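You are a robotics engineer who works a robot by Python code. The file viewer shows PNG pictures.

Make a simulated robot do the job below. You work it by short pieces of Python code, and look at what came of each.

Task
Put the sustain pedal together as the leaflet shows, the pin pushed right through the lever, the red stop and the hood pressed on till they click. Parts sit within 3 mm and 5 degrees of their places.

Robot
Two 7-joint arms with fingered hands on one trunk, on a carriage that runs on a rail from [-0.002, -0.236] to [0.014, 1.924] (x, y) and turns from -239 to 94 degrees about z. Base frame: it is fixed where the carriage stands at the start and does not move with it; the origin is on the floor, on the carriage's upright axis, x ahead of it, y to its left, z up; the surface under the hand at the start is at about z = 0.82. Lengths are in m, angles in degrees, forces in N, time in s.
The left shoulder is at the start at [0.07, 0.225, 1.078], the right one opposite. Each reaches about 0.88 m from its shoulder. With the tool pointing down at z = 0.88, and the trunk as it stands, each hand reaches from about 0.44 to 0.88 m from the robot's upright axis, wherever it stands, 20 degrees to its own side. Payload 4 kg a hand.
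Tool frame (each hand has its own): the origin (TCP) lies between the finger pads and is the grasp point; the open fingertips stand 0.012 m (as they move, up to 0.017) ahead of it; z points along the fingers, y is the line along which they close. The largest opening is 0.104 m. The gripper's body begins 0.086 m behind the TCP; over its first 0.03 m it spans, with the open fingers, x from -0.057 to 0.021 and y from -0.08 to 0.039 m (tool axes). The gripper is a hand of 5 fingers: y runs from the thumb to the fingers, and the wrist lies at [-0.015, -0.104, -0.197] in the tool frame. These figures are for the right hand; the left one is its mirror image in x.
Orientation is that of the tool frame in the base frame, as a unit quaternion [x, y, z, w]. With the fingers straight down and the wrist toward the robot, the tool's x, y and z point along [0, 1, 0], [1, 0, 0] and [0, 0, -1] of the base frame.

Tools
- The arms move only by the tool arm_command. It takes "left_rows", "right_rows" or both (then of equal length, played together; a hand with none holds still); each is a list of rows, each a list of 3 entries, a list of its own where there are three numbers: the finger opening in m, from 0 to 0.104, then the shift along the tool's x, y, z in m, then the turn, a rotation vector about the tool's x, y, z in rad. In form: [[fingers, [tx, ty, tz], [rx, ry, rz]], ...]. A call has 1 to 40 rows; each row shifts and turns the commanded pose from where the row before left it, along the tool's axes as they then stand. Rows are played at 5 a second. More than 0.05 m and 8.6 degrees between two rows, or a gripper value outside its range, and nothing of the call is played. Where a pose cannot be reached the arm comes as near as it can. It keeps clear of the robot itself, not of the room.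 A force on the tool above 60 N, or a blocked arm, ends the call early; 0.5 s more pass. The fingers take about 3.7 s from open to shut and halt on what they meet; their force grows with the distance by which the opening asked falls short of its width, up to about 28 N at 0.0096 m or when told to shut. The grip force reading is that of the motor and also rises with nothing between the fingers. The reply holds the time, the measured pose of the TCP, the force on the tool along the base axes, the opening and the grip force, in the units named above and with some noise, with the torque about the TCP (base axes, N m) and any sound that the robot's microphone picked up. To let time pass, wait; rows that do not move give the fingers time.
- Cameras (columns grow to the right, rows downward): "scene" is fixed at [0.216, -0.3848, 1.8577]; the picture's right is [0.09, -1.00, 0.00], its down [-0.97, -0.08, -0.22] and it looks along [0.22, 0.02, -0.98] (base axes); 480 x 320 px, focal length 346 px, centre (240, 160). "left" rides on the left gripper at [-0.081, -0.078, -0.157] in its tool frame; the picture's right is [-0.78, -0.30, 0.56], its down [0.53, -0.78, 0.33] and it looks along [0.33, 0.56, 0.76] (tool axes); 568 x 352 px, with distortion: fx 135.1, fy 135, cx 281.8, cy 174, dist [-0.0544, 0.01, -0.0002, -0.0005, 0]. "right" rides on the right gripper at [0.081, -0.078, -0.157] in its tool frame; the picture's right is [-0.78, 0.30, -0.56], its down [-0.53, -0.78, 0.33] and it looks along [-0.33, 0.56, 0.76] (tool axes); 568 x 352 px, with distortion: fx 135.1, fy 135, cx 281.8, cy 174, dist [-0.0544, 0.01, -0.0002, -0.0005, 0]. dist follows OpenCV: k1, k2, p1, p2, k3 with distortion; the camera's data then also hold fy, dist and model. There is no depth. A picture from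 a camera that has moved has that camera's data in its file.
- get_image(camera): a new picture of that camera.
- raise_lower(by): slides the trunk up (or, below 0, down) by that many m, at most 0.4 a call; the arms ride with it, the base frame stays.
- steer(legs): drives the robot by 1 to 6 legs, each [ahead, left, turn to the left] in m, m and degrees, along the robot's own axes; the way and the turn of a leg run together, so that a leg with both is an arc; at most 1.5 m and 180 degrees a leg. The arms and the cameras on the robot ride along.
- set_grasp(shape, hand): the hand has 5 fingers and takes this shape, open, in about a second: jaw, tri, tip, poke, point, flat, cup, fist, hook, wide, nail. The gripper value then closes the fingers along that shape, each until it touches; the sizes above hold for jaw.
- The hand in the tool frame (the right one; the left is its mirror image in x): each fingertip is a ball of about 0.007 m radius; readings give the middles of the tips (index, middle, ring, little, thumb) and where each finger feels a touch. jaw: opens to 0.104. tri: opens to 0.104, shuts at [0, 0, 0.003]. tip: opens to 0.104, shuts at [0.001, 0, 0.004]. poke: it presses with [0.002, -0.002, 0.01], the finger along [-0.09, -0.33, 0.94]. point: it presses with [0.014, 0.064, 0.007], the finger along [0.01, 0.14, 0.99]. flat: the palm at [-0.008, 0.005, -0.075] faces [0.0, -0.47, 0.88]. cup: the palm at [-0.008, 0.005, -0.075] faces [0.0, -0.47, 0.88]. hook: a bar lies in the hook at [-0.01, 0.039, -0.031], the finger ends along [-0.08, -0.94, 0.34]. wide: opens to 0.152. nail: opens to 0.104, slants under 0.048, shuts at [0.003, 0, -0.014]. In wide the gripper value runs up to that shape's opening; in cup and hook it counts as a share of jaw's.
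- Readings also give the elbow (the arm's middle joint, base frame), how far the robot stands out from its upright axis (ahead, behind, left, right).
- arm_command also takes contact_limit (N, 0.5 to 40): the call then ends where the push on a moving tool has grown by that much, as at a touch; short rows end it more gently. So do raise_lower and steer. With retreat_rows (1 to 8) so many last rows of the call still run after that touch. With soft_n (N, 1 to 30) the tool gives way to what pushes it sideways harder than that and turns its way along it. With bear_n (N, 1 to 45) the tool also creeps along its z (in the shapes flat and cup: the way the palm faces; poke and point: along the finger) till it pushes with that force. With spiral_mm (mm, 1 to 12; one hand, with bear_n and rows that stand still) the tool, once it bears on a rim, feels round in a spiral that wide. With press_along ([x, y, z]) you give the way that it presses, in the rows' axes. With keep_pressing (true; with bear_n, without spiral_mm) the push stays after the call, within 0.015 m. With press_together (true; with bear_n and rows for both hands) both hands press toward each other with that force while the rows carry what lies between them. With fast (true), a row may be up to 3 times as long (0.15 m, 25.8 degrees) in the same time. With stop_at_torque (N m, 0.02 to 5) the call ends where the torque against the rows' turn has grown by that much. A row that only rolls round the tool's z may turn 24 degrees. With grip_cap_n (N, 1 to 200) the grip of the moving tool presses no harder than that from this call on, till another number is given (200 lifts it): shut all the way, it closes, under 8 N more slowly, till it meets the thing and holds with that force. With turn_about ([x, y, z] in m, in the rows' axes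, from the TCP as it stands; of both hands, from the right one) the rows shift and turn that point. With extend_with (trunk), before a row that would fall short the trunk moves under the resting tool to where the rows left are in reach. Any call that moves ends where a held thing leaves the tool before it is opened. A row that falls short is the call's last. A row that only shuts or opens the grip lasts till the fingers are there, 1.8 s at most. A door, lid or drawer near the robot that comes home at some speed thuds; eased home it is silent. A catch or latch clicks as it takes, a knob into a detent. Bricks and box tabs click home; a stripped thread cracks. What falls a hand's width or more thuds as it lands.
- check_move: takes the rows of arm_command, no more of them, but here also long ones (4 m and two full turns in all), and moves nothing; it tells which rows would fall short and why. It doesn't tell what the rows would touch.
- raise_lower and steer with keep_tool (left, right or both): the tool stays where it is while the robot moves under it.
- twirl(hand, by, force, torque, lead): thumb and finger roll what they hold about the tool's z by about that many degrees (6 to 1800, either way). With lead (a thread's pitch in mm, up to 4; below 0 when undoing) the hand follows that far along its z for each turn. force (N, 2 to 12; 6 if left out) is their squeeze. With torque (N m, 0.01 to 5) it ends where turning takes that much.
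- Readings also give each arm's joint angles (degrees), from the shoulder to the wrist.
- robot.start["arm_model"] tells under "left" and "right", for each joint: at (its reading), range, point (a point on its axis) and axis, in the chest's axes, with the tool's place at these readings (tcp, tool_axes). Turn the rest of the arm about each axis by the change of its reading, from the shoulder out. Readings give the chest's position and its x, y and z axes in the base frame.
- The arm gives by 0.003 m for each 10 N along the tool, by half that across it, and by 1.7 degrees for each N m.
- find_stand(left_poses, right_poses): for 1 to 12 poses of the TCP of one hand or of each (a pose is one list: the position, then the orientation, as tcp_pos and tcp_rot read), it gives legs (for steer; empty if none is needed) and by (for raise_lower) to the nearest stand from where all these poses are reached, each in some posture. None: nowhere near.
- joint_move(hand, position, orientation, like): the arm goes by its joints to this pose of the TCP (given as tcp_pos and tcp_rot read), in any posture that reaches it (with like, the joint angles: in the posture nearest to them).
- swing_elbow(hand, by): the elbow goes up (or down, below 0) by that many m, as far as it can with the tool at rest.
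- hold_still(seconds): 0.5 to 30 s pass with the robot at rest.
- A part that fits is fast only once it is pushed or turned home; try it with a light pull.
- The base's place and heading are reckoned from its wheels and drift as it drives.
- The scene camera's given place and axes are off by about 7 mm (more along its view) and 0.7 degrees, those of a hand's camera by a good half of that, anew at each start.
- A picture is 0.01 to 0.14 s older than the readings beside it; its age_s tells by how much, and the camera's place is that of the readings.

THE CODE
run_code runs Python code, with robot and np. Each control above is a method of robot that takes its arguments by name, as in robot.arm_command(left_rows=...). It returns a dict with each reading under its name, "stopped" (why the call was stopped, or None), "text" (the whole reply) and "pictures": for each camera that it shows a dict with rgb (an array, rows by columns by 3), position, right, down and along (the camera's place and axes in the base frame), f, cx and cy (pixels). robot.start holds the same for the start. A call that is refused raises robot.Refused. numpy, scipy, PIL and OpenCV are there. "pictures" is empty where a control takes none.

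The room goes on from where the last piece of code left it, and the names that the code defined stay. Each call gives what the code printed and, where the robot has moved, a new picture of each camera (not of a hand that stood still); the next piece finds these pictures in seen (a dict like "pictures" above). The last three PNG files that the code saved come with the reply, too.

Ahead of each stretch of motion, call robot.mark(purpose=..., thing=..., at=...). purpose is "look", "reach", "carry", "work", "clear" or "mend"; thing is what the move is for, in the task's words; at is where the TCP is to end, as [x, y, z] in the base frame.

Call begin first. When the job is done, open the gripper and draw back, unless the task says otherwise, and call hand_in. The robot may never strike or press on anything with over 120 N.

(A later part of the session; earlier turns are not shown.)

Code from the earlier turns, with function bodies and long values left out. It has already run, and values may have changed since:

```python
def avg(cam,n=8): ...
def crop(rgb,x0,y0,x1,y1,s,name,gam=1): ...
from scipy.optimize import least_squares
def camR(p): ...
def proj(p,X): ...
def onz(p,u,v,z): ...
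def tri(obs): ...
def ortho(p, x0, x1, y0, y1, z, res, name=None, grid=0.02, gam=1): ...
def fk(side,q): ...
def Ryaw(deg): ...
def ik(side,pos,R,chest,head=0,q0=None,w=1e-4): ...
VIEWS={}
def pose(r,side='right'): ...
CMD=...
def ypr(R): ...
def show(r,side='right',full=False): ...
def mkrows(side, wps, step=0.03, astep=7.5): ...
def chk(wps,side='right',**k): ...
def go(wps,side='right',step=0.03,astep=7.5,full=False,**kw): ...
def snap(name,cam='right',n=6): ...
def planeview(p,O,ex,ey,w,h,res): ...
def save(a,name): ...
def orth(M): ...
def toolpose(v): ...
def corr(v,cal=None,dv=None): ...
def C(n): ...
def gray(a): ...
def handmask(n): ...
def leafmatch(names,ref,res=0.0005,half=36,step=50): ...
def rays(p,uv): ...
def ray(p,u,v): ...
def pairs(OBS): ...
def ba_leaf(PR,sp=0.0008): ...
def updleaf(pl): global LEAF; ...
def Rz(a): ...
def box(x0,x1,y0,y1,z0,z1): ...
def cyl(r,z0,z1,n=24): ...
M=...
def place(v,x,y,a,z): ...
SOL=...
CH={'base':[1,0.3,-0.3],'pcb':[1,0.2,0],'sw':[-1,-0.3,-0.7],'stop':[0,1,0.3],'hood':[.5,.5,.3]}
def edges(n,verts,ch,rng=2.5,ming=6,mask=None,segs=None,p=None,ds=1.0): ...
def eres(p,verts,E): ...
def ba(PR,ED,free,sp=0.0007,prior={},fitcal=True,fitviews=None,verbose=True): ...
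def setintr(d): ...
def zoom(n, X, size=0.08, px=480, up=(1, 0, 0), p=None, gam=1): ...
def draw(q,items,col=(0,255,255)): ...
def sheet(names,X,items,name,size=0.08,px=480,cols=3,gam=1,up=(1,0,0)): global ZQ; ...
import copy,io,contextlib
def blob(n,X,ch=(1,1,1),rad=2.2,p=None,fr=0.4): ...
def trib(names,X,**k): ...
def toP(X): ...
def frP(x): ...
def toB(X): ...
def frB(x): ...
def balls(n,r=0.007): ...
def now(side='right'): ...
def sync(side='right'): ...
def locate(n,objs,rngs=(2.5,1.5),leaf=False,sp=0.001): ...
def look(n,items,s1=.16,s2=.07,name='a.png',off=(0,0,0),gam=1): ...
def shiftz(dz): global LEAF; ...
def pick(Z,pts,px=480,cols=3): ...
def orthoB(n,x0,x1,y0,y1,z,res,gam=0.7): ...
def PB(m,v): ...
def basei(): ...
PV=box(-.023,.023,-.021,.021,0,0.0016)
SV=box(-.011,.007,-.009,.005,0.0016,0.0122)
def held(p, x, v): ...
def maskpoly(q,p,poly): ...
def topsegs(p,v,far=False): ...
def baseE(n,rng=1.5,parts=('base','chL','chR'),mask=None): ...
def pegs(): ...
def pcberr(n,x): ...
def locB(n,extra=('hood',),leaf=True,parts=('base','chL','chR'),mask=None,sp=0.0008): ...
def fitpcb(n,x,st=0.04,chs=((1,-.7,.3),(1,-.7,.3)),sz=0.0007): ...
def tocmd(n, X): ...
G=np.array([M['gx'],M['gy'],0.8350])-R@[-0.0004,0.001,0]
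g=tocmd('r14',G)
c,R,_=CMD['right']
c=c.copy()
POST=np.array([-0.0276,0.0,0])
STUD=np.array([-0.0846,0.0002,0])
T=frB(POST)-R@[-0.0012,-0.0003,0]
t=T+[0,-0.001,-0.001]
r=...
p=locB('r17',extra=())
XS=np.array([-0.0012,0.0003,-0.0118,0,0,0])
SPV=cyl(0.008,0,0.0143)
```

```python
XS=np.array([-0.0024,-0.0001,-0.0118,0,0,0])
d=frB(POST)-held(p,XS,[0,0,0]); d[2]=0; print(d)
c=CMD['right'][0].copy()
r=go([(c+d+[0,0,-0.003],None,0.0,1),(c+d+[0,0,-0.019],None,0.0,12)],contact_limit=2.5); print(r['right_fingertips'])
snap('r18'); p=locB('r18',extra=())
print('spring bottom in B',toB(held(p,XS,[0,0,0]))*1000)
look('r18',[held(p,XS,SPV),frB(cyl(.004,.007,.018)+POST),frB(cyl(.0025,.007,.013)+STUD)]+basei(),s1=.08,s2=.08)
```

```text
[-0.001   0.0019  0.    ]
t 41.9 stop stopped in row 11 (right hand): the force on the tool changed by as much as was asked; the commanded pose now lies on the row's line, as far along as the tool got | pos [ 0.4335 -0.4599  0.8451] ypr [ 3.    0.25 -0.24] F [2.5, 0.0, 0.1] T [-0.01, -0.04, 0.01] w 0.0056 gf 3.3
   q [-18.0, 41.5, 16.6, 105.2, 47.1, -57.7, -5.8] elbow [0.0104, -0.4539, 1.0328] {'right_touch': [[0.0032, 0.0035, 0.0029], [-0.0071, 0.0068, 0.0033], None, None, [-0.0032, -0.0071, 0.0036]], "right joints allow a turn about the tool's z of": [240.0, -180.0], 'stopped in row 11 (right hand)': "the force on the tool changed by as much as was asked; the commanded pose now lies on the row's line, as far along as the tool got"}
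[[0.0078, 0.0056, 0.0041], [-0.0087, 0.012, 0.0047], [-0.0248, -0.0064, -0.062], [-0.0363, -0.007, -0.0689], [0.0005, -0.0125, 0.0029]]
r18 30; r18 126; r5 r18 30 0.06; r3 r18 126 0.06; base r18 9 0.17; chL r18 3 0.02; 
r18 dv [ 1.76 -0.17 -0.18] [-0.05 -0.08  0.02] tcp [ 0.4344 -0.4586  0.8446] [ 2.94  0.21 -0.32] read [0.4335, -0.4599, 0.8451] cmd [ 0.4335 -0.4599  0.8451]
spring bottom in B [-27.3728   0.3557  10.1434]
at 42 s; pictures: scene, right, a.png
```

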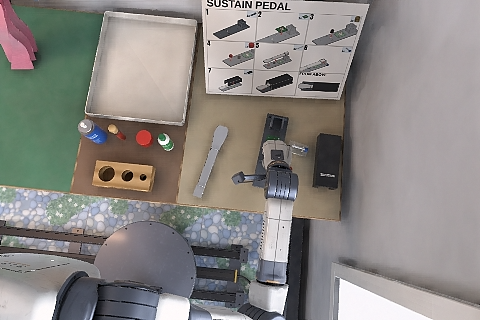

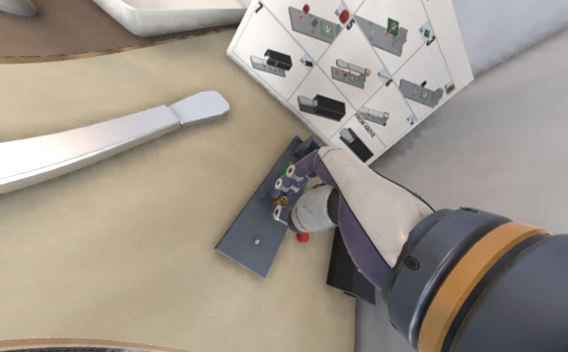

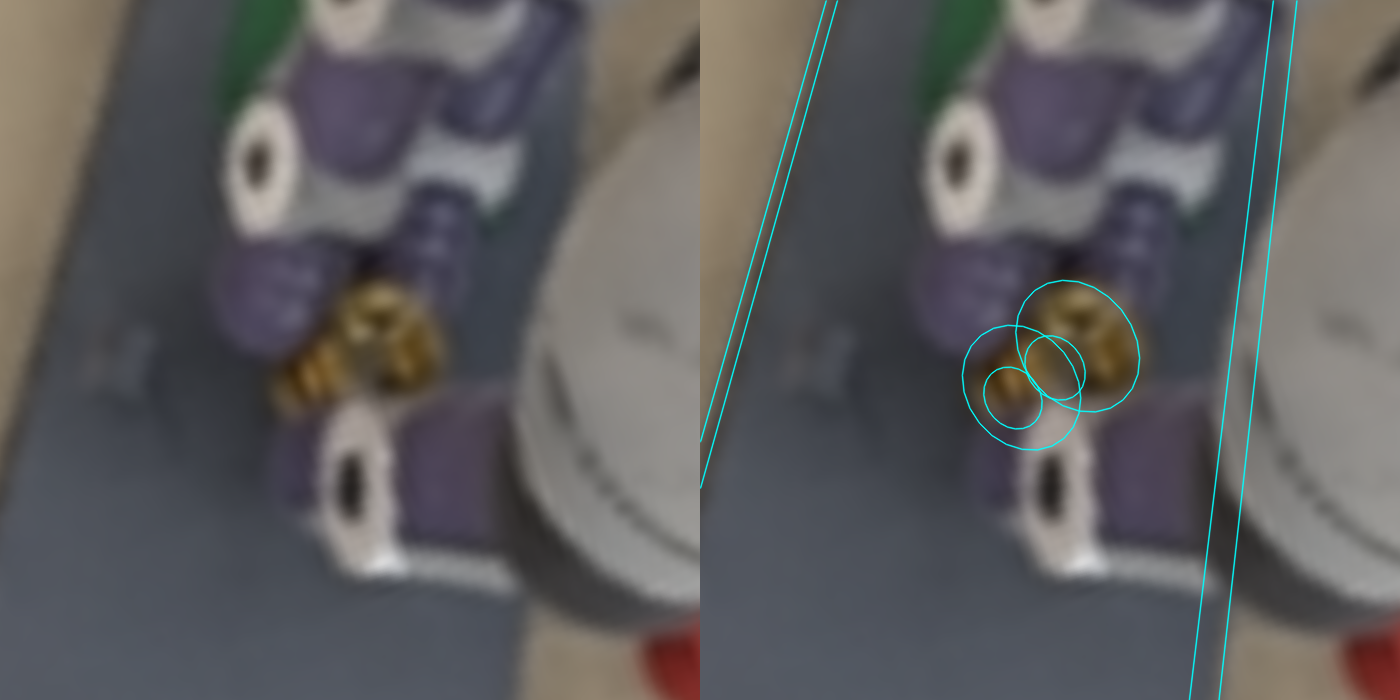

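```python
c=CMD['right'][0].copy()
r=go([(c+[0.0007,0,-0.0027],None,0.0,2)],contact_limit=4)
c=CMD['right'][0].copy()
robot.mark(purpose='clear',thing='spring',at=list(c+[0,0,0.03]))
r=go([(None,None,0.028,1)])
robot.mark(purpose='reach',thing='red stop',at=[M['sx'],M['sy'],0.834])
r=go([(c+[0,0,0.026],None,0.028,2),((M['sx']-0.001,M['sy']+0.004,0.868),Ryaw(-10),0.028,3),((M['sx']-0.001,M['sy'],0.858),None,0.028,1)])
snap('r19'); snap('s19','scene')
def relocB(ns,extra=(),parts=('base','chL','chR'),rngs=(3,2,1.4),fitv=None,more=None):
    # views are placed by the leaflet and other still things, the base is free to have moved
    f=io.StringIO(); b0=np.array([M['bx'],M['by'],M['ba']]); hv=[n for n in ns if VIEWS[n]['cam']!='scene']
    with contextlib.redirect_stdout(f):
      for rng in rngs:
        E={}; ob={}
        for n in ns:
            E.update(baseE(n,rng,parts if n in hv else ('base',)))
            E.update({(s,n):edges(n,SOL[s](M),CH[s],rng,mask=handmask(n)) for s in extra})
        if hv: ob={**leafmatch(hv,'r5',half=28,step=32),**leafmatch(hv,'r3',half=28,step=32)}
        ba(pairs(ob),E,['bx','by','ba'],fitcal=False,fitviews=hv,sp=0.0008)
    L=f.getvalue().split('\n'); print('\n'.join(l[-400:] for l in L[-4-len(hv):]))
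    print('base moved',np.round((np.array([M['bx'],M['by'],M['ba']])-b0)*[1000,1000,57.3],2))
SOL['pcbB']=lambda m:PB(m,PV+[.0279,0,.007]); CH['pcbB']=[.6,-1,.5]
SOL['swB']=lambda m:PB(m,SV+[.0279,0,.007]); CH['swB']=[-1,0,-.3]
relocB(['r19'],extra=('stop','pcbB'))
p=C('r19'); print(p['tcp'])
sheet(['r19'],frB([0,0,.01]),basei()+pegs()+[frB(SPV+POST+[0,0,.007]),frB(cyl(.0025,.007,.013)+STUD),SOL['stop'](M)],'a.png',size=0.26,px=1100)
sheet(['r19','s19'],frB([-.03,0,.01]),[frB(SPV+POST+[0,0,.007])],'b.png',size=0.06,px=600);
```

```text
t 42.6 stop None | pos [ 0.4333 -0.4593  0.8432] ypr [ 3.    0.25 -0.24] F [0.4, -0.5, 0.0] T [-0.07, -0.01, 0.01] w 0.0067 gf 4.2
   q [-17.8, 41.3, 16.4, 104.9, 47.0, -57.6, -5.8] elbow [0.0104, -0.4539, 1.0328] {'right_touch': [[0.0027, 0.004, 0.0028], [-0.0075, 0.0068, 0.004], None, None, [-0.0019, -0.0065, 0.0026]], "right joints allow a turn about the tool's z of": [240.0, -180.0]}
t 44.1 stop None | pos [ 0.4332 -0.4591  0.843 ] ypr [ 3.    0.25 -0.24] F [0.5, 0.6, 0.0] T [0.0, 0.02, -0.02] w 0.0281 gf 0.0
   q [-17.8, 41.3, 16.4, 104.9, 47.0, -57.6, -5.8] elbow [0.0104, -0.4539, 1.0328] {'left_mean force': [0.11, -0.01, 0.09], 'right_mean force': [0.14, -0.12, 0.21], "right joints allow a turn about the tool's z of": [240.0, -180.0]}
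t 45.8 stop None | pos [ 0.412  -0.5233  0.8574] ypr [-9.82  0.16 -0.01] F [0.1, 0.6, -0.8] T [-0.04, -0.02, 0.0] w 0.0281 gf 0.1
   q [-21.7, 41.0, 25.8, 103.7, 45.2, -58.9, 0.4] elbow [-0.0047, -0.4565, 1.0379] {"right joints allow a turn about the tool's z of": [230.0, -180.0]}
r19 46; r19 70; r5 r19 46 0.06; r3 r19 70 0.06; base r19 122 0.13; chL r19 9 0.16; chR r19 8 0.48; pcbB r19 64 0.28; 
cost 104.36923428453211
{'bx': 461.82, 'by': -464.93, 'ba': -7.13}
r19 [ 0.1   0.53 -0.36] [-0.   -0.11  0.03]

base moved [ 0.16 -0.13  0.03]
[ 0.4123 -0.5229  0.8583]
at 46 s; pictures: scene, right, a.png, b.png
```

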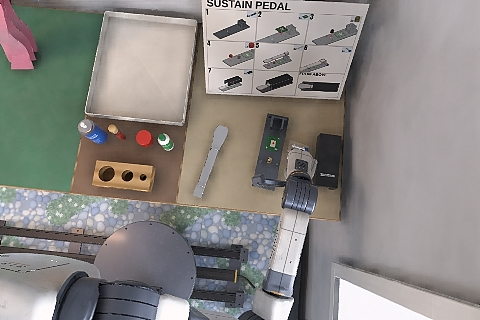

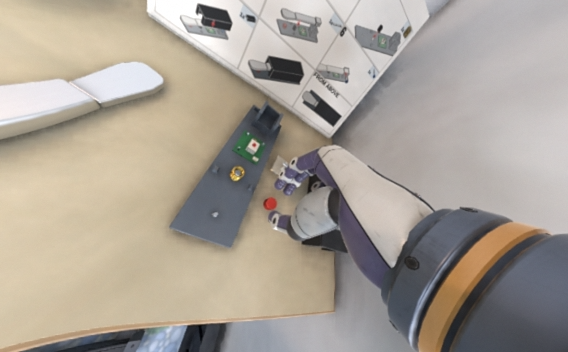

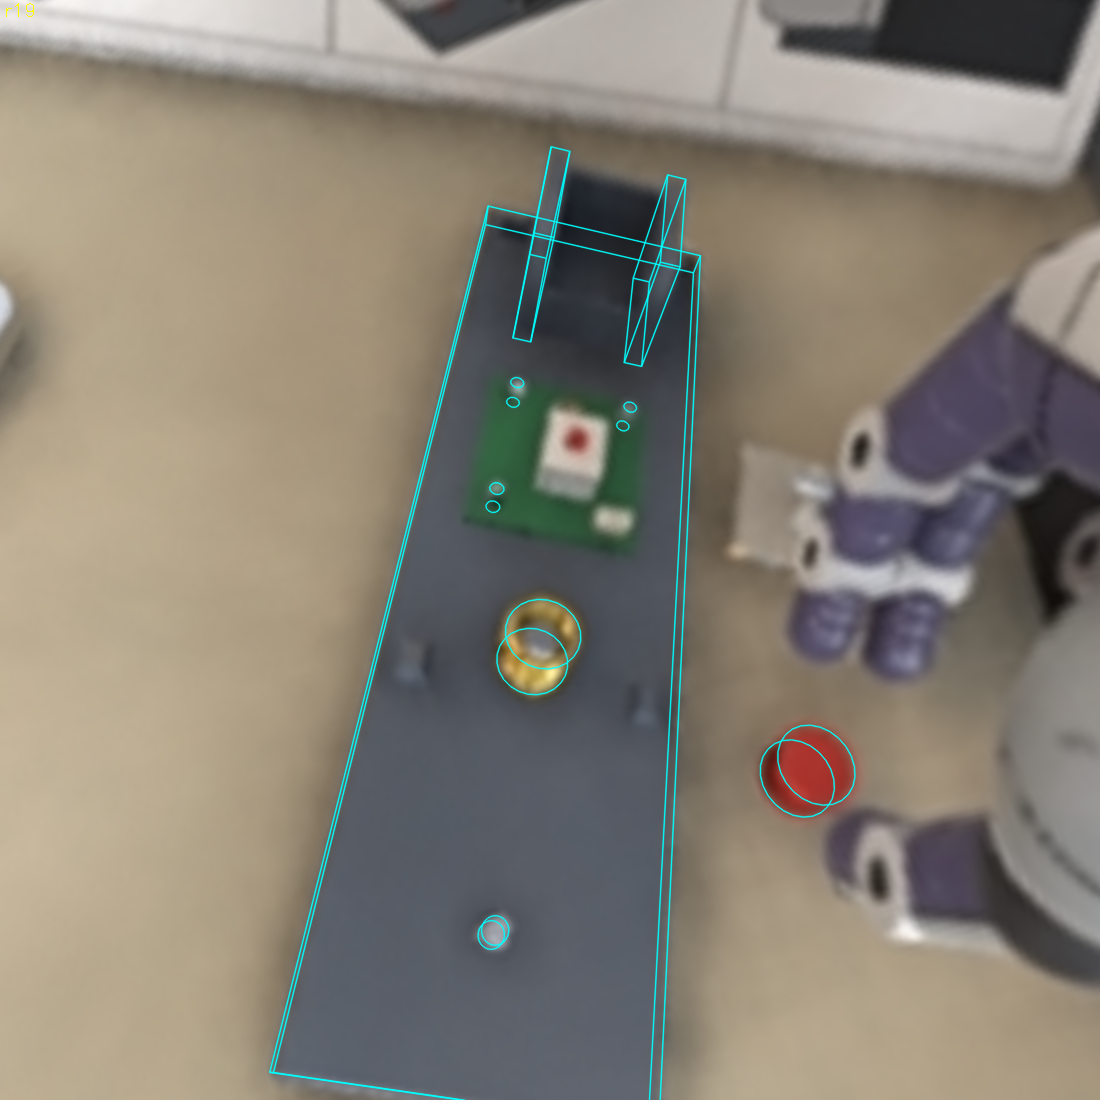

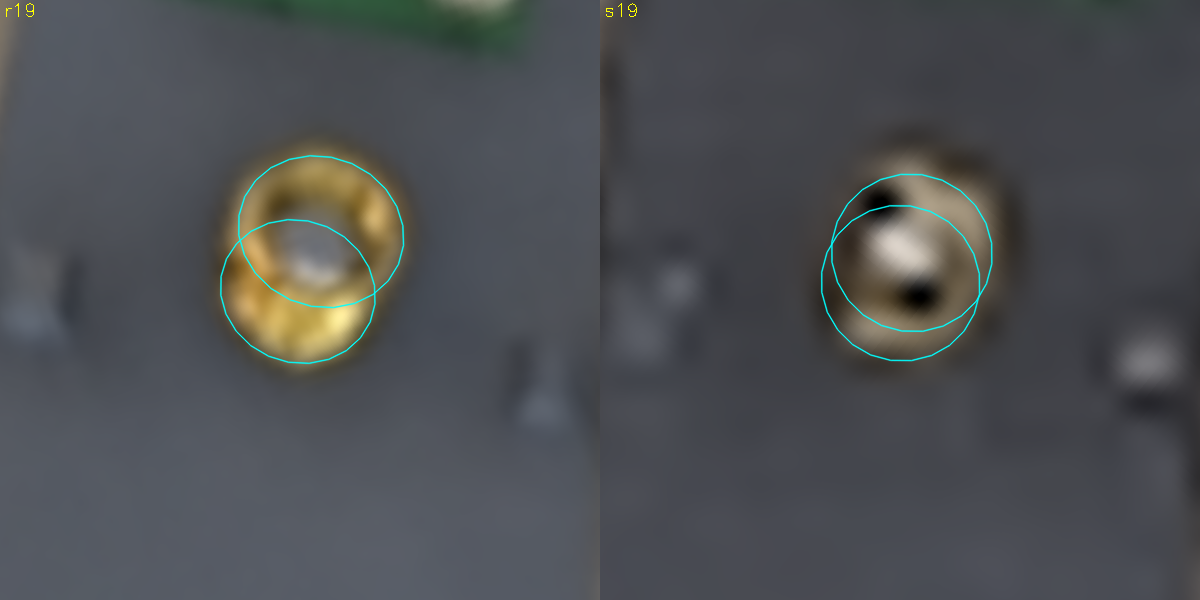

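```python
R=CMD['right'][1]
G=np.array([M['sx'],M['sy'],M['zt']+0.011])-R@[-0.0008,0.0,0]
g=tocmd('r19',G); print(G,g)
r=go([(g+[0,0,0.012],None,0.028,2),(g+[0,0,0.004],None,0.028,2),(g,None,0.028,3)],contact_limit=2.5); print(r['right_fingertips'])
snap('r20'); p=locB('r20',extra=('stop','pcbB')); print('stop in tool',([M['sx'],M['sy'],M['zt']]-p['tcp'])@p['Rt'])
look('r20',balls('r20')+[SOL['stop'](M)],s1=.16,s2=.08)
```

```text
[ 0.4136 -0.5232  0.8337] [ 0.4138 -0.5243  0.8334]
t 47.6 stop None | pos [ 0.413  -0.5244  0.8349] ypr [-9.66  0.07 -0.09] F [0.5, 0.1, -0.2] T [0.01, 0.0, -0.01] w 0.0281 gf 0.0
   q [-20.7, 39.7, 23.5, 100.6, 44.2, -55.8, -1.0] elbow [-0.0075, -0.4472, 1.0306] {"right joints allow a turn about the tool's z of": [230.0, -180.0]}
[[0.0094, 0.0207, 0.0049], [-0.0081, 0.0209, 0.0045], [-0.0249, -0.0069, -0.0549], [-0.0358, -0.0086, -0.0619], [-0.0004, -0.0235, 0.0028]]
r20 45; r20 44; r5 r20 45 0.06; r3 r20 44 0.06; base r20 115 0.11; chL r20 10 0.18; chR r20 8 0.55; pcbB r20 69 0.25; 
r20 dv [-0.2   0.29 -0.19] [ 0.   -0.05 -0.08] tcp [ 0.4138 -0.5225  0.8342] [-9.78  0.06 -0.15] read [0.413, -0.5244, 0.8349] cmd [ 0.4138 -0.5243  0.8334]
stop in tool [-0.0015 -0.      0.0115]
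at 48 s; pictures: scene, right, a.png
```

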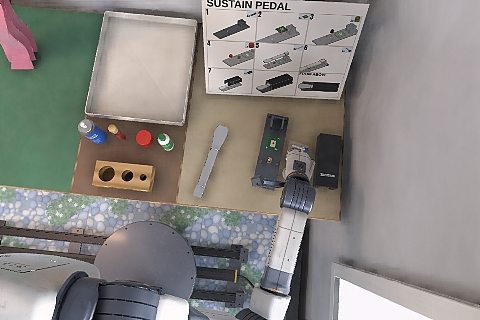

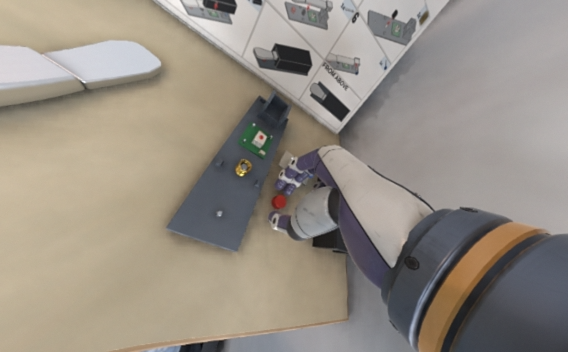

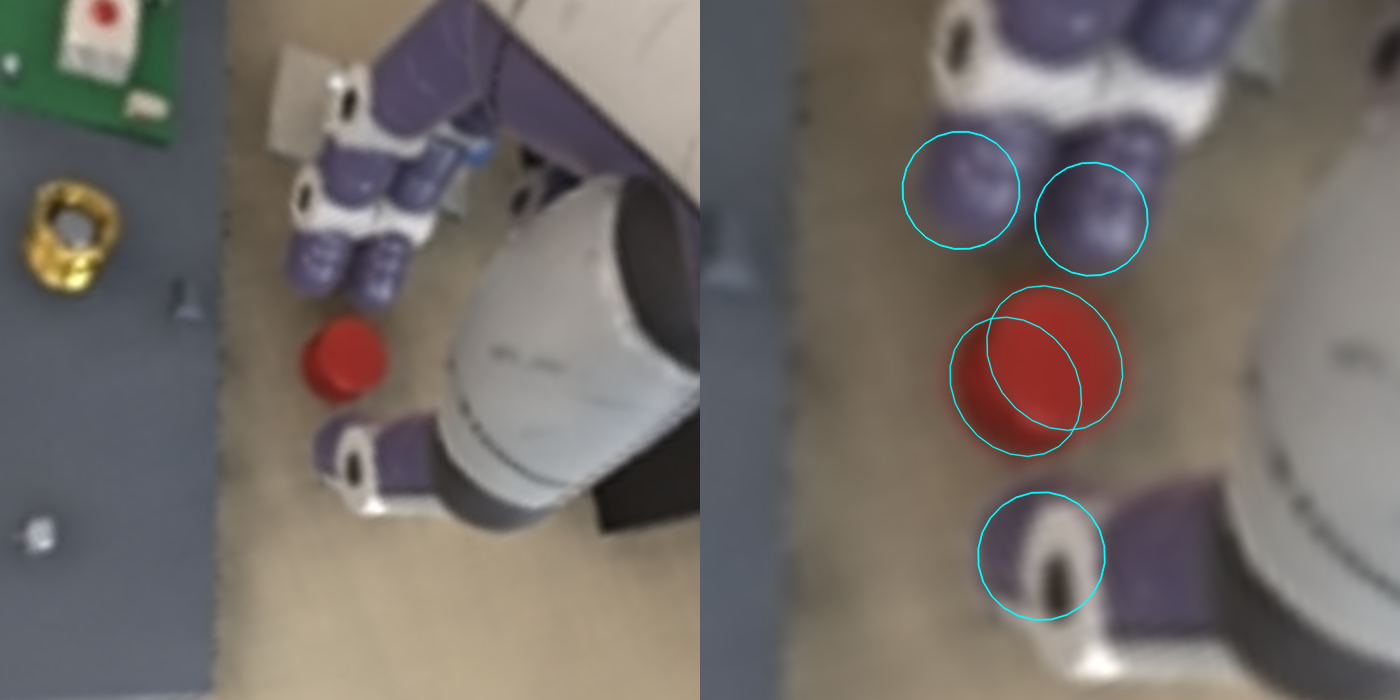

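```python
c,R,_=CMD['right']; c=c+R@[-0.0008,0,0.0007]
r=go([(c,None,0.0,1),(None,None,0.0,2)],grip_cap_n=6); print(r['right_fingertips'])
snap('r21'); p=locB('r21',extra=('pcbB',)); z21=(M['zt']-p['tcp'][2]); print(z21)
if r.get('right_touch') and sum(t is not None for t in r['right_touch'])>=3:
    T=frB(STUD)-R@[-0.0012,-0.0005,0]; T[2]=M['zt']+0.013+0.005-z21
    robot.mark(purpose='carry',thing='red stop',at=[T[0],T[1],0.841])
    t=T+[0,-0.001,-0.0005]
    r=go([(c+[0,0.001,0.012],None,0.0,2),(c+[-0.008,0.018,0.027],None,0.0,2),(t+[0.003,-0.006,0.008],None,0.0,3),(t,None,0.0,2)]); print(r['right_fingertips'])
snap('r22'); p=locB('r22',extra=('pcbB',))
STV=cyl(0.0089,0,0.0101)
def fitstop(n,x,st=0.03):
    p=C(n); z0=x[2]
    for rng in(2,1.2):
        E=edges(n,held(p,x,STV),[-1,.6,.6],rng,ming=15)
        s=least_squares(lambda x:np.r_[eres(p,held(p,x,STV),E)/0.15,(x[2]-z0)/0.0004,x[3:5]/st,x[5]/.001],x,loss='cauchy',x_scale=.001); x=s.x
    print(n,len(E),x[:3]*1000,np.degrees(x[3:]),np.round(s.fun[:len(E)]*.15,1)); return x
XT=np.array([-0.0012,0.0005,z21,0,0,0])
ims=[]
for n in('r21','r22'):
    p=C(n); x=fitstop(n,XT); q=zoom(n,p['tcp']+p['Rt']@[0.003,0,0.005],.06,600,up=p['Rt'][:,1],gam=.8)
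    ims.append(np.concatenate([draw(q,[]),draw(q,[held(p,XT,STV),frB(cyl(.0025,.007,.013)+STUD)])],1))
save(np.concatenate(ims,0),'a.png'); print('stop bottom in B',toB(held(p,XT,[0,0,0]))*1000)
```

```text
t 48.7 stop None | pos [ 0.4134 -0.5251  0.8332] ypr [-9.66  0.07 -0.09] F [0.6, -0.1, 0.0] T [0.01, -0.04, -0.02] w 0.013 gf 0.1
   q [-20.7, 39.7, 23.4, 100.3, 44.3, -55.7, -1.2] elbow [-0.0023, -0.4454, 1.0322] {'left_mean force': [0.12, -0.18, 0.24], 'right_mean force': [-0.52, -0.04, 0.17], "right joints allow a turn about the tool's z of": [230.0, -180.0]}
[[0.0092, 0.0107, 0.0039], [-0.0094, 0.0131, 0.0041], [-0.0249, -0.0069, -0.0549], [-0.0358, -0.0086, -0.0619], [0.0007, -0.0177, 0.003]]
r21 45; r21 44; r5 r21 45 0.05; r3 r21 44 0.06; base r21 114 0.12; chL r21 8 0.22; chR r21 8 0.31; pcbB r21 70 0.23; 
r21 dv [ 0.57  0.46 -0.56] [-0.05 -0.07 -0.03] tcp [ 0.4138 -0.5235  0.8336] [-9.78  0.05 -0.17] read [0.4134, -0.5251, 0.8332] cmd [ 0.4136 -0.525   0.8327]
-0.010849835219008841
r22 45; r22 44; r5 r22 45 0.05; r3 r22 44 0.06; base r22 115 0.11; chL r22 8 0.23; chR r22 9 0.32; pcbB r22 70 0.22; 
r22 dv [ 0.58  0.46 -0.6 ] [-0.04 -0.08 -0.03] tcp [ 0.4138 -0.5235  0.8335] [-9.78  0.05 -0.16] read [0.4134, -0.5251, 0.8332] cmd [ 0.4136 -0.525   0.8327]
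r21 22 [ -1.853    0.3213 -12.7529] [0.5601 1.0131 0.0002] [ 0.   0.1  0.2  0.1 -0.1 -0.  -0.1  0.   0.1 -0.  -0.1  0.   0.1  0.1  0.1 -0.  -0.1  0.1  0.4  0.  -0.  -0. ]
r22 22 [ -1.8052   0.397  -12.5941] [0.6107 1.2149 0.0001] [ 0.   0.1  0.1  0.1 -0.1 -0.  -0.1  0.   0.1  0.  -0.1  0.   0.1  0.1  0.1 -0.  -0.1  0.   0.4  0.  -0.  -0. ]
stop bottom in B [-40.9307 -65.261   -0.0366]
at 49 s; pictures: scene, right, a.png
```

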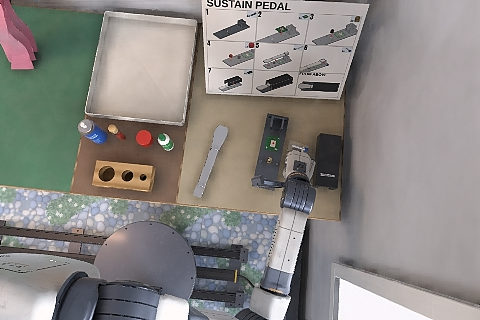

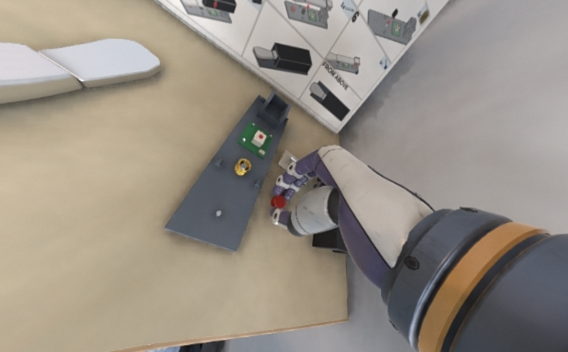

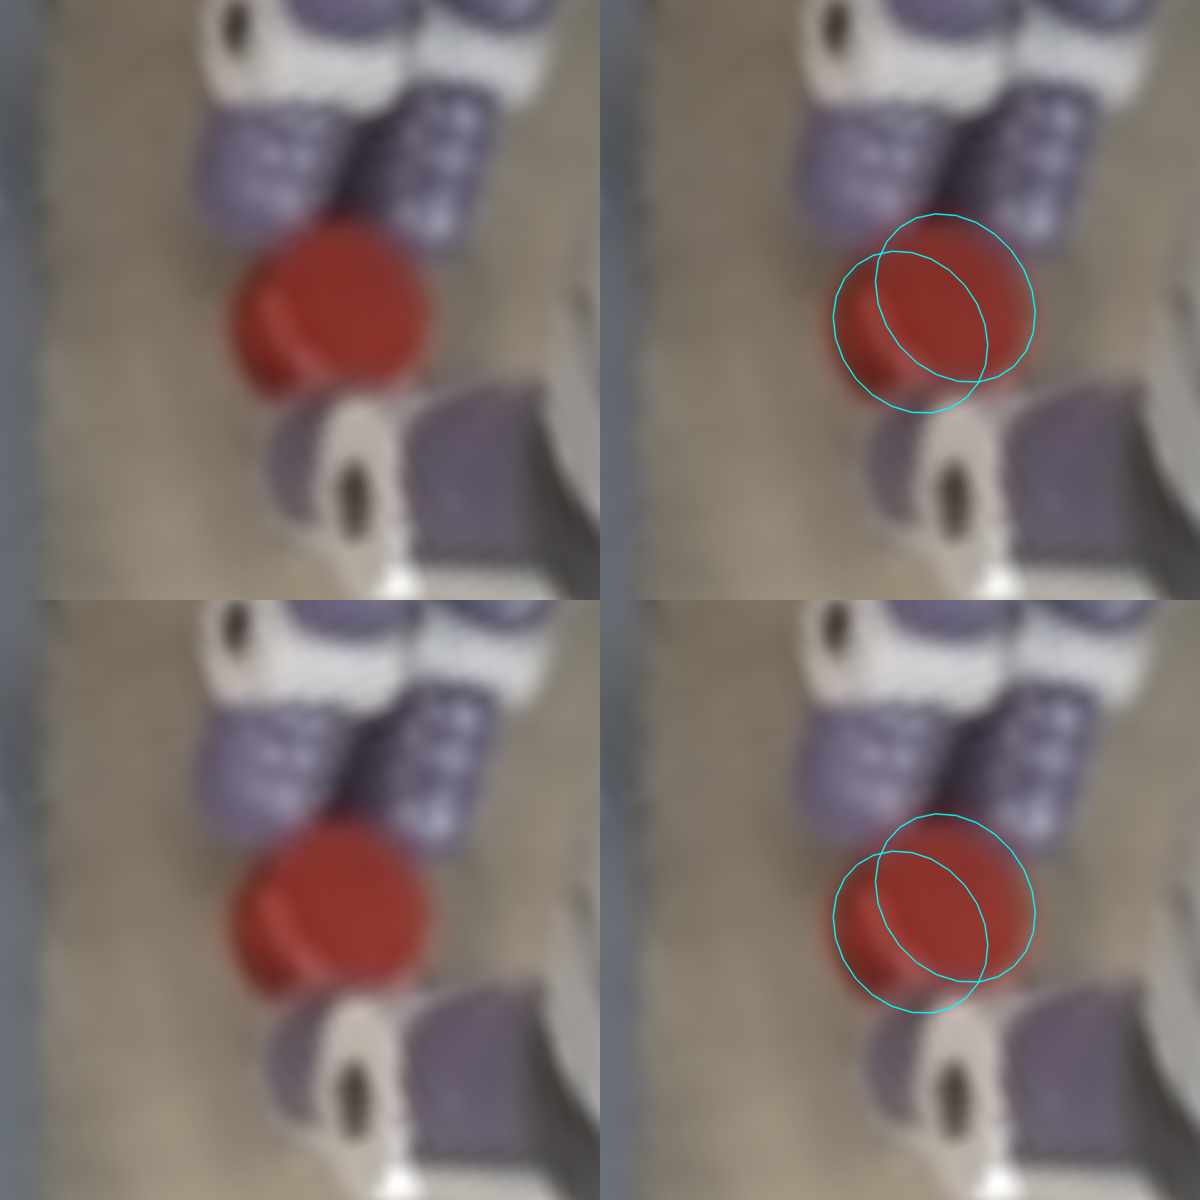

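```python
def fitstop(n,x,st=0.02):
    p=C(n); z0=x[2]
    for rng in(2,1.2):
        E=edges(n,held(p,x,STV),[-1,.6,.6],rng,ming=15)
        s=least_squares(lambda y:np.r_[(eres(p,held(p,np.r_[y[:2],z0,y[2:4],0],STV),E)+y[4]*100)/0.15,y[2:4]/st,y[4]/.002],np.r_[x[:2],x[3:5],0],loss='soft_l1',x_scale=.001); y=s.x; x=np.r_[y[:2],z0,y[2:4],0]
    print(n,len(E),x[:3]*1000,np.degrees(x[3:]),np.round(s.fun[:len(E)]*.15,1)); return x
r=go([(None,None,0.0,3)]); print(r['right_fingertips'])
snap('r21'); p=locB('r21',extra=('pcbB',)); z21=(M['zt']-p['tcp'][2]); print(z21)
XT=fitstop('r21',np.array([-0.0012,0.0005,z21,0,0,0]))
if r.get('right_touch') and sum(t is not None for t in r['right_touch'])>=3:
    T=frB(STUD)-R@(XT[:3]*[1,-1,0]); T[2]=M['zt']+0.013+0.005-z21
    robot.mark(purpose='carry',thing='red stop',at=[T[0],T[1],0.841])
    t=T+[0,-0.001,-0.0005]
    r=go([(c+[0,0.001,0.012],None,0.0,2),(c+[-0.008,0.018,0.027],None,0.0,2),(t+[0.003,-0.006,0.008],None,0.0,3),(t,None,0.0,2)]); print(r['right_fingertips'])
snap('r22'); p=locB('r22',extra=('pcbB',))
ims=[]
for n in('r21','r22'):
    p=C(n); x=fitstop(n,XT); q=zoom(n,p['tcp']+p['Rt']@[0.003,0,0.005],.06,600,up=p['Rt'][:,1],gam=.8)
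    ims.append(np.concatenate([draw(q,[]),draw(q,[held(p,x,STV),frB(cyl(.0025,.007,.013)+STUD)])],1))
save(np.concatenate(ims,0),'a.png'); print('stop bottom in B',toB(held(p,x,[0,0,0]))*1000)
```

```text
t 49.8 stop None | pos [ 0.4133 -0.5251  0.8329] ypr [-9.66  0.07 -0.09] F [0.5, 0.8, 0.2] T [0.0, -0.02, 0.0] w 0.0091 gf 4.8
   q [-20.7, 39.7, 23.4, 100.3, 44.3, -55.7, -1.2] elbow [-0.0023, -0.4454, 1.0322] {'left_mean force': [-0.1, 0.06, -0.11], 'right_mean force': [0.52, 0.2, 0.01], 'right_touch': [[0.0037, 0.0014, 0.0024], [-0.0081, 0.0082, 0.0035], None, None, [-0.0027, -0.0089, 0.0023]], "right joints allow a turn about the tool's z of": [230.0, -180.0]}
[[0.0079, 0.0046, 0.0022], [-0.0094, 0.0131, 0.0041], [-0.0249, -0.0066, -0.0613], [-0.0356, -0.0079, -0.0677], [0.0003, -0.015, 0.0028]]
r21 45; r21 44; r5 r21 45 0.05; r3 r21 44 0.06; base r21 117 0.12; chL r21 8 0.22; chR r21 8 0.57; pcbB r21 70 0.24; 
r21 dv [ 0.56  0.43 -0.87] [-0.04 -0.1  -0.03] tcp [ 0.4138 -0.5235  0.8331] [-9.78  0.04 -0.15] read [0.4133, -0.5251, 0.8329] cmd [ 0.4136 -0.525   0.8327]
-0.0104117105517888
r21 14 [ -4.2806   1.3938 -10.4117] [1.5182 0.5712 0.    ] [-0.  -0.1  0.   0.1  0.1  0.1  0.  -0.1 -0.2 -0.2 -0.2  0.5  1.1  0. ]
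t 52.1 stop None | pos [ 0.3802 -0.4518  0.8506] ypr [-9.82  0.16 -0.01] F [0.0, 0.4, 0.6] T [-0.02, 0.01, 0.04] w 0.0084 gf 6.5
   q [-27.6, 33.6, 23.8, 116.9, 35.1, -61.0, 7.8] elbow [-0.0458, -0.418, 1.0231] {'right_touch': [[0.0029, 0.0019, 0.0032], [-0.0082, 0.0082, 0.0029], None, None, [-0.0016, -0.009, 0.003]], "right joints allow a turn about the tool's z of": [250.0, -200.0]}
[[0.0079, 0.0046, 0.0022], [-0.009, 0.0119, 0.0037], [-0.025, -0.0035, -0.0646], [-0.0371, -0.0052, -0.0694], [0.0003, -0.015, 0.0028]]
r22 47; r22 106; r5 r22 47 0.07; r3 r22 106 0.05; base r22 13 0.16; chL r22 12 0.1; chR r22 8 0.25; pcbB r22 24 0.16; 
r22 dv [-0.11 -0.06 -0.96] [ 0.02 -0.16  0.03] tcp [ 0.3807 -0.4505  0.8511] [-9.77 -0.03 -0.06] read [0.3802, -0.4518, 0.8506] cmd [ 0.38   -0.4513  0.8506]
r21 13 [ -4.8194   1.7822 -10.4117] [0.3079 0.4064 0.    ] [-0.1  0.2 -0.  -0.2  0.   0.1  0.1  0.  -0.  -0.1 -0.1  0.   0.1]
r22 14 [ -4.8014   1.8743 -10.4117] [0.0811 0.5104 0.    ] [-0.1  0.1  0.  -0.2  0.1  0.1  0.1 -0.1 -0.1 -0.1 -0.1  0.1  0.3 -0.1]
stop bottom in B [-84.3575  -0.4591  18.0277]
at 52 s; pictures: scene, right, a.png
```

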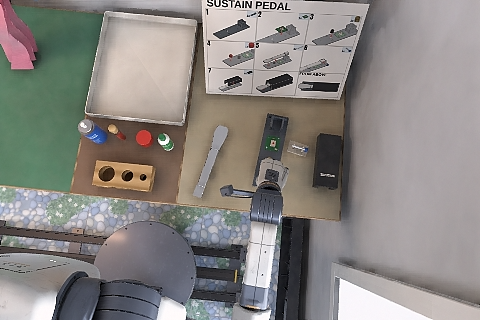

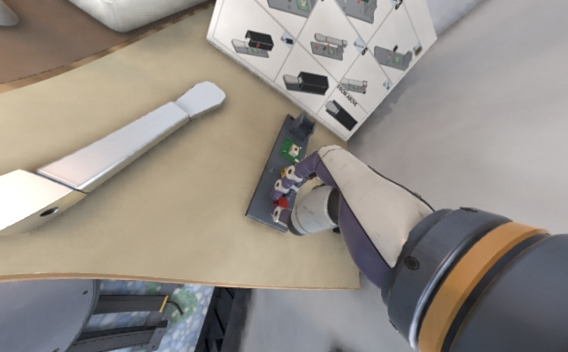

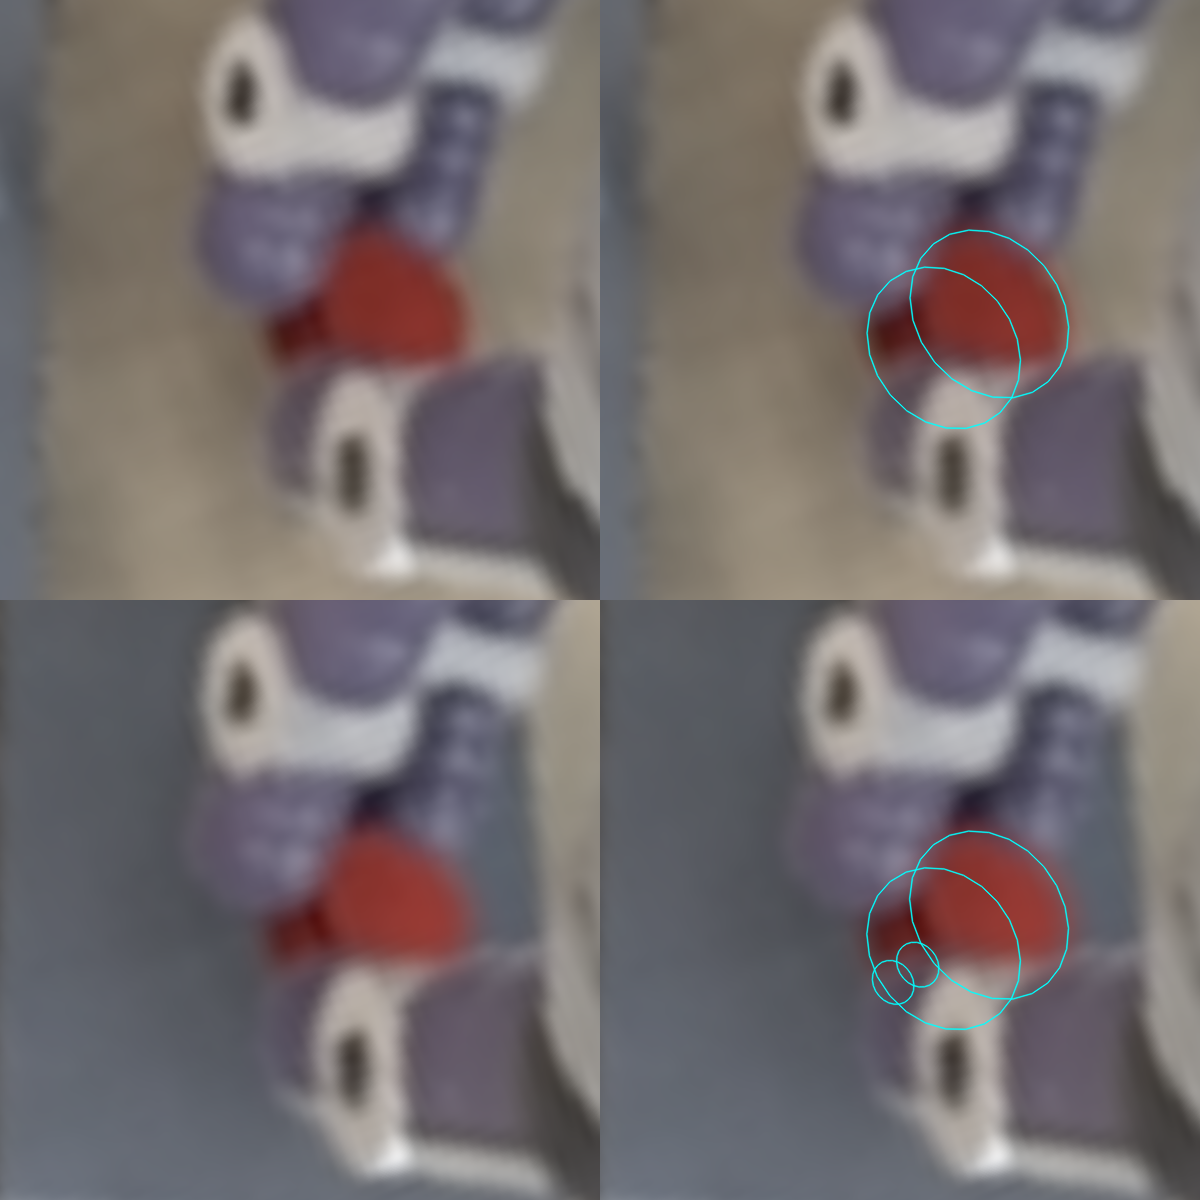

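```python
for ns in(['r2','r3'],['r3','r13','r19','r20','r17']):
    X,e=tri([(C(n),*blob(n,frB(STUD+[0,0,.013]),rad=11 if n=='r3' else 4.5,fr=.5)) for n in ns]); print(toB(X)*1000,e)
XT=x; p=C('r22'); d=frB(STUD)-held(p,XT,[0,0,0]); d[2]=0; print(d)
c=CMD['right'][0].copy()
r=go([(c+d+[0,0,-0.002],None,0.0,1),(c+d+[0,0,-0.013],None,0.0,11)],contact_limit=4); print(r['right_fingertips']); print(r['text'][-300:])
snap('r23'); p=locB('r23',extra=('pcbB',)); x=fitstop('r23',XT)
print('stop bottom in B',toB(held(p,x,[0,0,0]))*1000)
look('r23',[held(p,XT,STV),frB(cyl(.0025,.007,.013)+STUD)]+basei(),s1=.07,s2=.07)
```

```text
[-84.7296   0.3929  12.9083] [array([0.01, 0.02]), array([ 0.01, -0.03])]
[-84.9593  -0.1458  12.7777] [array([0.39, 0.6 ]), array([0.1 , 0.13]), array([ 0.04, -0.14]), array([-0.07, -0.3 ]), array([-0.19, -0.14])]
[-0.0002  0.0007  0.    ]
t 54.9 stop stopped in row 12 (right hand): the force on the tool changed by as much as was asked; the commanded pose now lies on the row's line, as far along as the tool got | pos [ 0.3796 -0.4516  0.8413] ypr [-9.82  0.16 -0.01] F [2.5, -1.3, 0.5] T [0.01, -0.02, 0.01] w 0.0074 gf 6.0
   q [-27.7, 32.9, 22.9, 115.8, 34.3, -59.5, 7.3] elbow [-0.0447, -0.4141, 1.0196] {'right_touch': [[0.0034, 0.0025, 0.0029], [-0.0085, 0.0081, 0.0037], None, None, [-0.002, -0.0088, 0.0027]], "right joints allow a turn about the tool's z of": [250.0, -200.0], 'heard': 'snap', 'stopped in row 12 (right hand)': "the force on the tool changed by as much as was asked; the commanded pose now lies on the row's line, as far along as the tool got"}
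[[0.008, 0.0028, 0.0026], [-0.0092, 0.0126, 0.0036], [-0.025, -0.0035, -0.0646], [-0.0371, -0.0052, -0.0694], [-0.0006, -0.014, 0.0038]]
0.516]
chest position: [0.0002, 0.0009, 1.2768]
chest axes: [[1.0, 0.0, -0.0002], [0.0, 1.0, -0.0001], [0.0002, 0.0001, 1.0]]
heard: snap
stopped in row 12 (right hand): the force on the tool changed by as much as was asked; the commanded pose now lies on the row's line, as far along as the tool got
r23 47; r23 100; r5 r23 47 0.06; r3 r23 100 0.05; base r23 13 0.12; chL r23 10 0.13; chR r23 8 0.1; pcbB r23 24 0.15; 
r23 dv [ 0.81 -0.14 -0.34] [ 0.05 -0.07 -0.01] tcp [ 0.38   -0.4495  0.8403] [-9.72 -0.   -0.1 ] read [0.3796, -0.4516, 0.8413] cmd [ 0.3796 -0.4516  0.8413]
r23 11 [ -5.7462   1.1581 -10.4117] [0.1239 0.2713 0.    ] [ 0.  -0.  -0.1  0.   0.2  0.1 -0.  -0.1 -0.1 -0.   0.2]
stop bottom in B [-84.5081  -0.5785   7.2065]
at 55 s; pictures: scene, right, a.png
```

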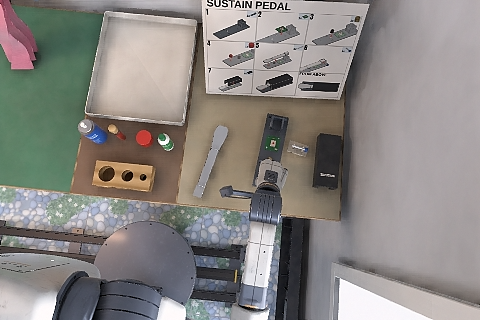

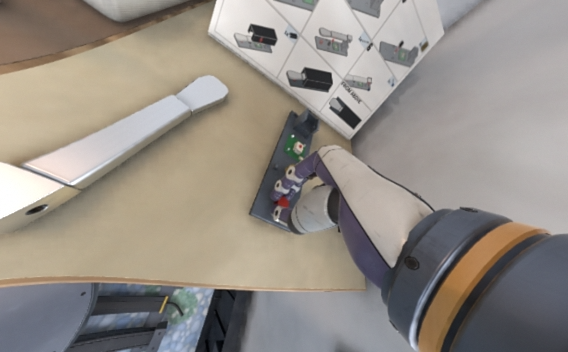

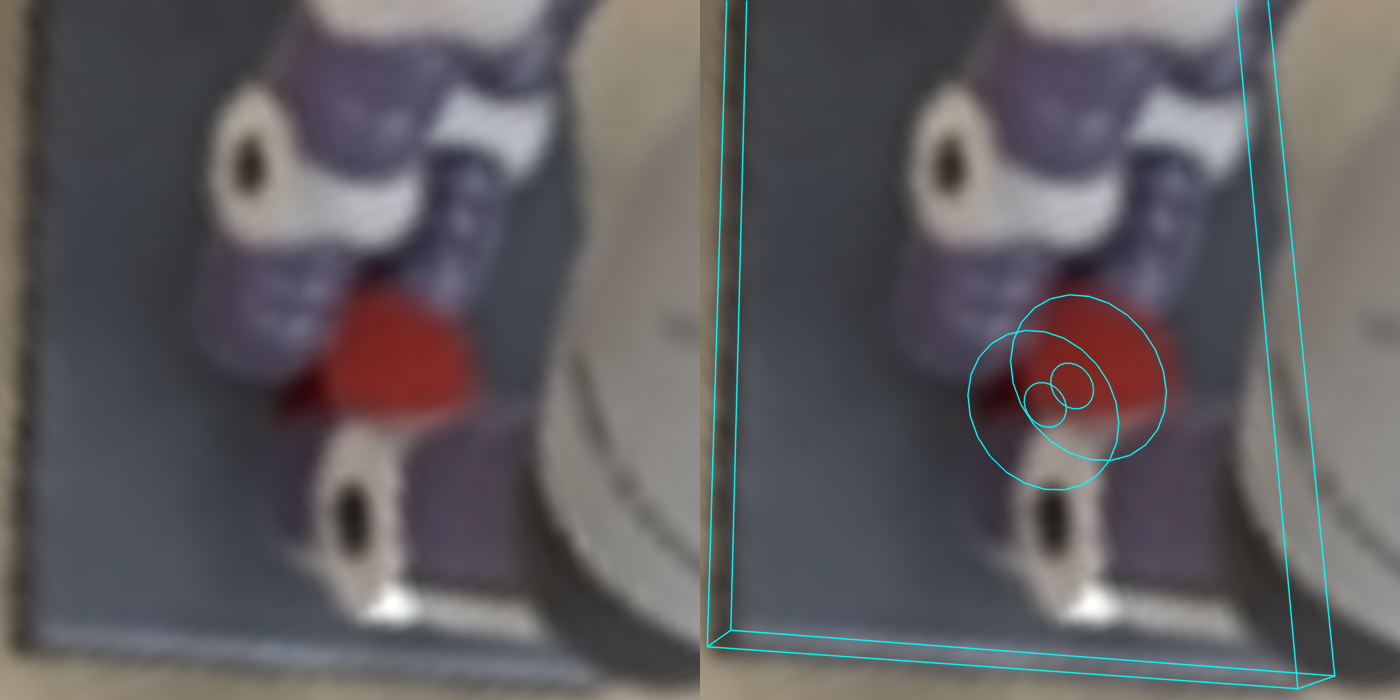

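```python
c=CMD['right'][0].copy()
robot.mark(purpose='work',thing='red stop',at=list(c+[0,0,0.002]))
r=go([(c+[0,0,0.0025],None,0.0,2),(None,None,0.0,3)]); print(r['right_fingertips'])
snap('r24'); p=locB('r24',extra=(),parts=()); x=fitstop('r24',XT)
print('stop bottom in B',toB(held(p,x,[0,0,0]))*1000)
ims=[]
for n in('r23','r24'):
    p=C(n); ims.append(draw(zoom(n,p['tcp']+p['Rt']@[0.003,0,0.005],.1,700,up=p['Rt'][:,1],gam=.8),basei()))
save(np.concatenate(ims,1),'a.png')
```

```text
t 56.0 stop None | pos [ 0.3798 -0.4498  0.8427] ypr [-9.82  0.25  0.06] F [1.2, -0.6, -2.5] T [0.01, -0.03, -0.02] w 0.006 gf 5.5
   q [-27.7, 32.9, 23.0, 116.1, 34.3, -59.8, 7.5] elbow [-0.0436, -0.4171, 1.0195] {'left_mean force': [-0.11, -0.3, 0.29], 'right_mean force': [0.49, -0.42, -2.83], 'right_touch': [[0.0034, 0.0017, 0.0044], [-0.0082, 0.0079, 0.0041], None, None, [-0.002, -0.0075, 0.0031]], "right joints allow a turn about the tool's z of": [250.0, -200.0]}
[[0.0085, 0.003, 0.0033], [-0.0092, 0.0126, 0.0036], [-0.025, -0.0035, -0.0646], [-0.0371, -0.0052, -0.0694], [-0.0006, -0.014, 0.0038]]
r24 46; r24 102; r5 r24 46 0.07; r3 r24 102 0.05; 
r24 dv [ 0.22 -0.82 -0.23] [ 0.03 -0.19 -0.05] tcp [ 0.3799 -0.4489  0.8418] [-9.73  0.04 -0.05] read [0.3798, -0.4498, 0.8427] cmd [ 0.3796 -0.4516  0.8438]
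r24 12 [ -4.8855   1.8885 -10.4117] [0.2085 0.4189 0.    ] [-0.1  0.4 -0.  -0.2  0.1  0.1  0.1 -0.  -0.1 -0.1 -0.   0.2]
stop bottom in B [-85.3423   0.9719   8.7204]
at 56 s; pictures: scene, a.png
```

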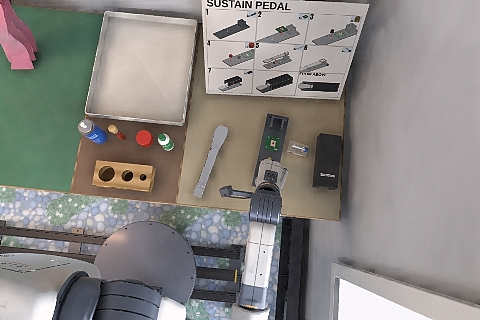

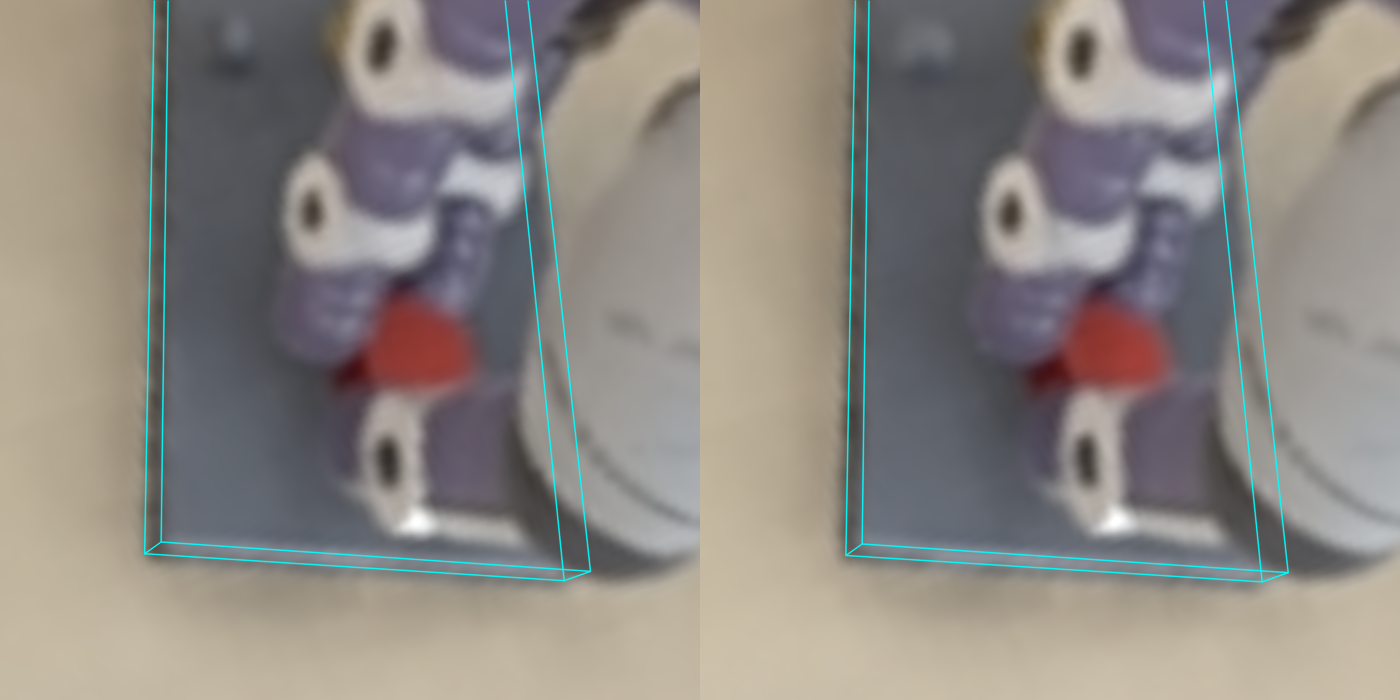

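```python
robot.mark(purpose='clear',thing='red stop',at=list(c+[0,0,0.03]))
r=go([(c+[0,0,0.0003],None,0.0,1),(None,None,0.03,1)])
Z=sheet(['r0','r1','r22','r17','s0','l1'],[0.335,-0.255,0.83],[],'a.png',size=0.08,gam=1.2)
Z2=sheet(['r1','r2','r22','r17','r19','r14'],[0.49,-0.295,0.83],[],'b.png',size=0.11,gam=1.2)
sheet(['r1','r22'],[0.41,-0.275,0.83],[],'c.png',size=0.28,gam=1.2,px=750);
```

```text
t 57.7 stop None | pos [ 0.3803 -0.4506  0.8418] ypr [-9.82  0.16 -0.01] F [0.5, 0.4, 0.8] T [0.0, -0.02, 0.01] w 0.0285 gf 0.1
   q [-27.8, 32.9, 23.0, 116.0, 34.3, -59.6, 7.4] elbow [-0.0465, -0.4153, 1.0205] {"right joints allow a turn about the tool's z of": [250.0, -200.0]}
at 58 s; pictures: scene, right, a.png, b.png, c.png
```

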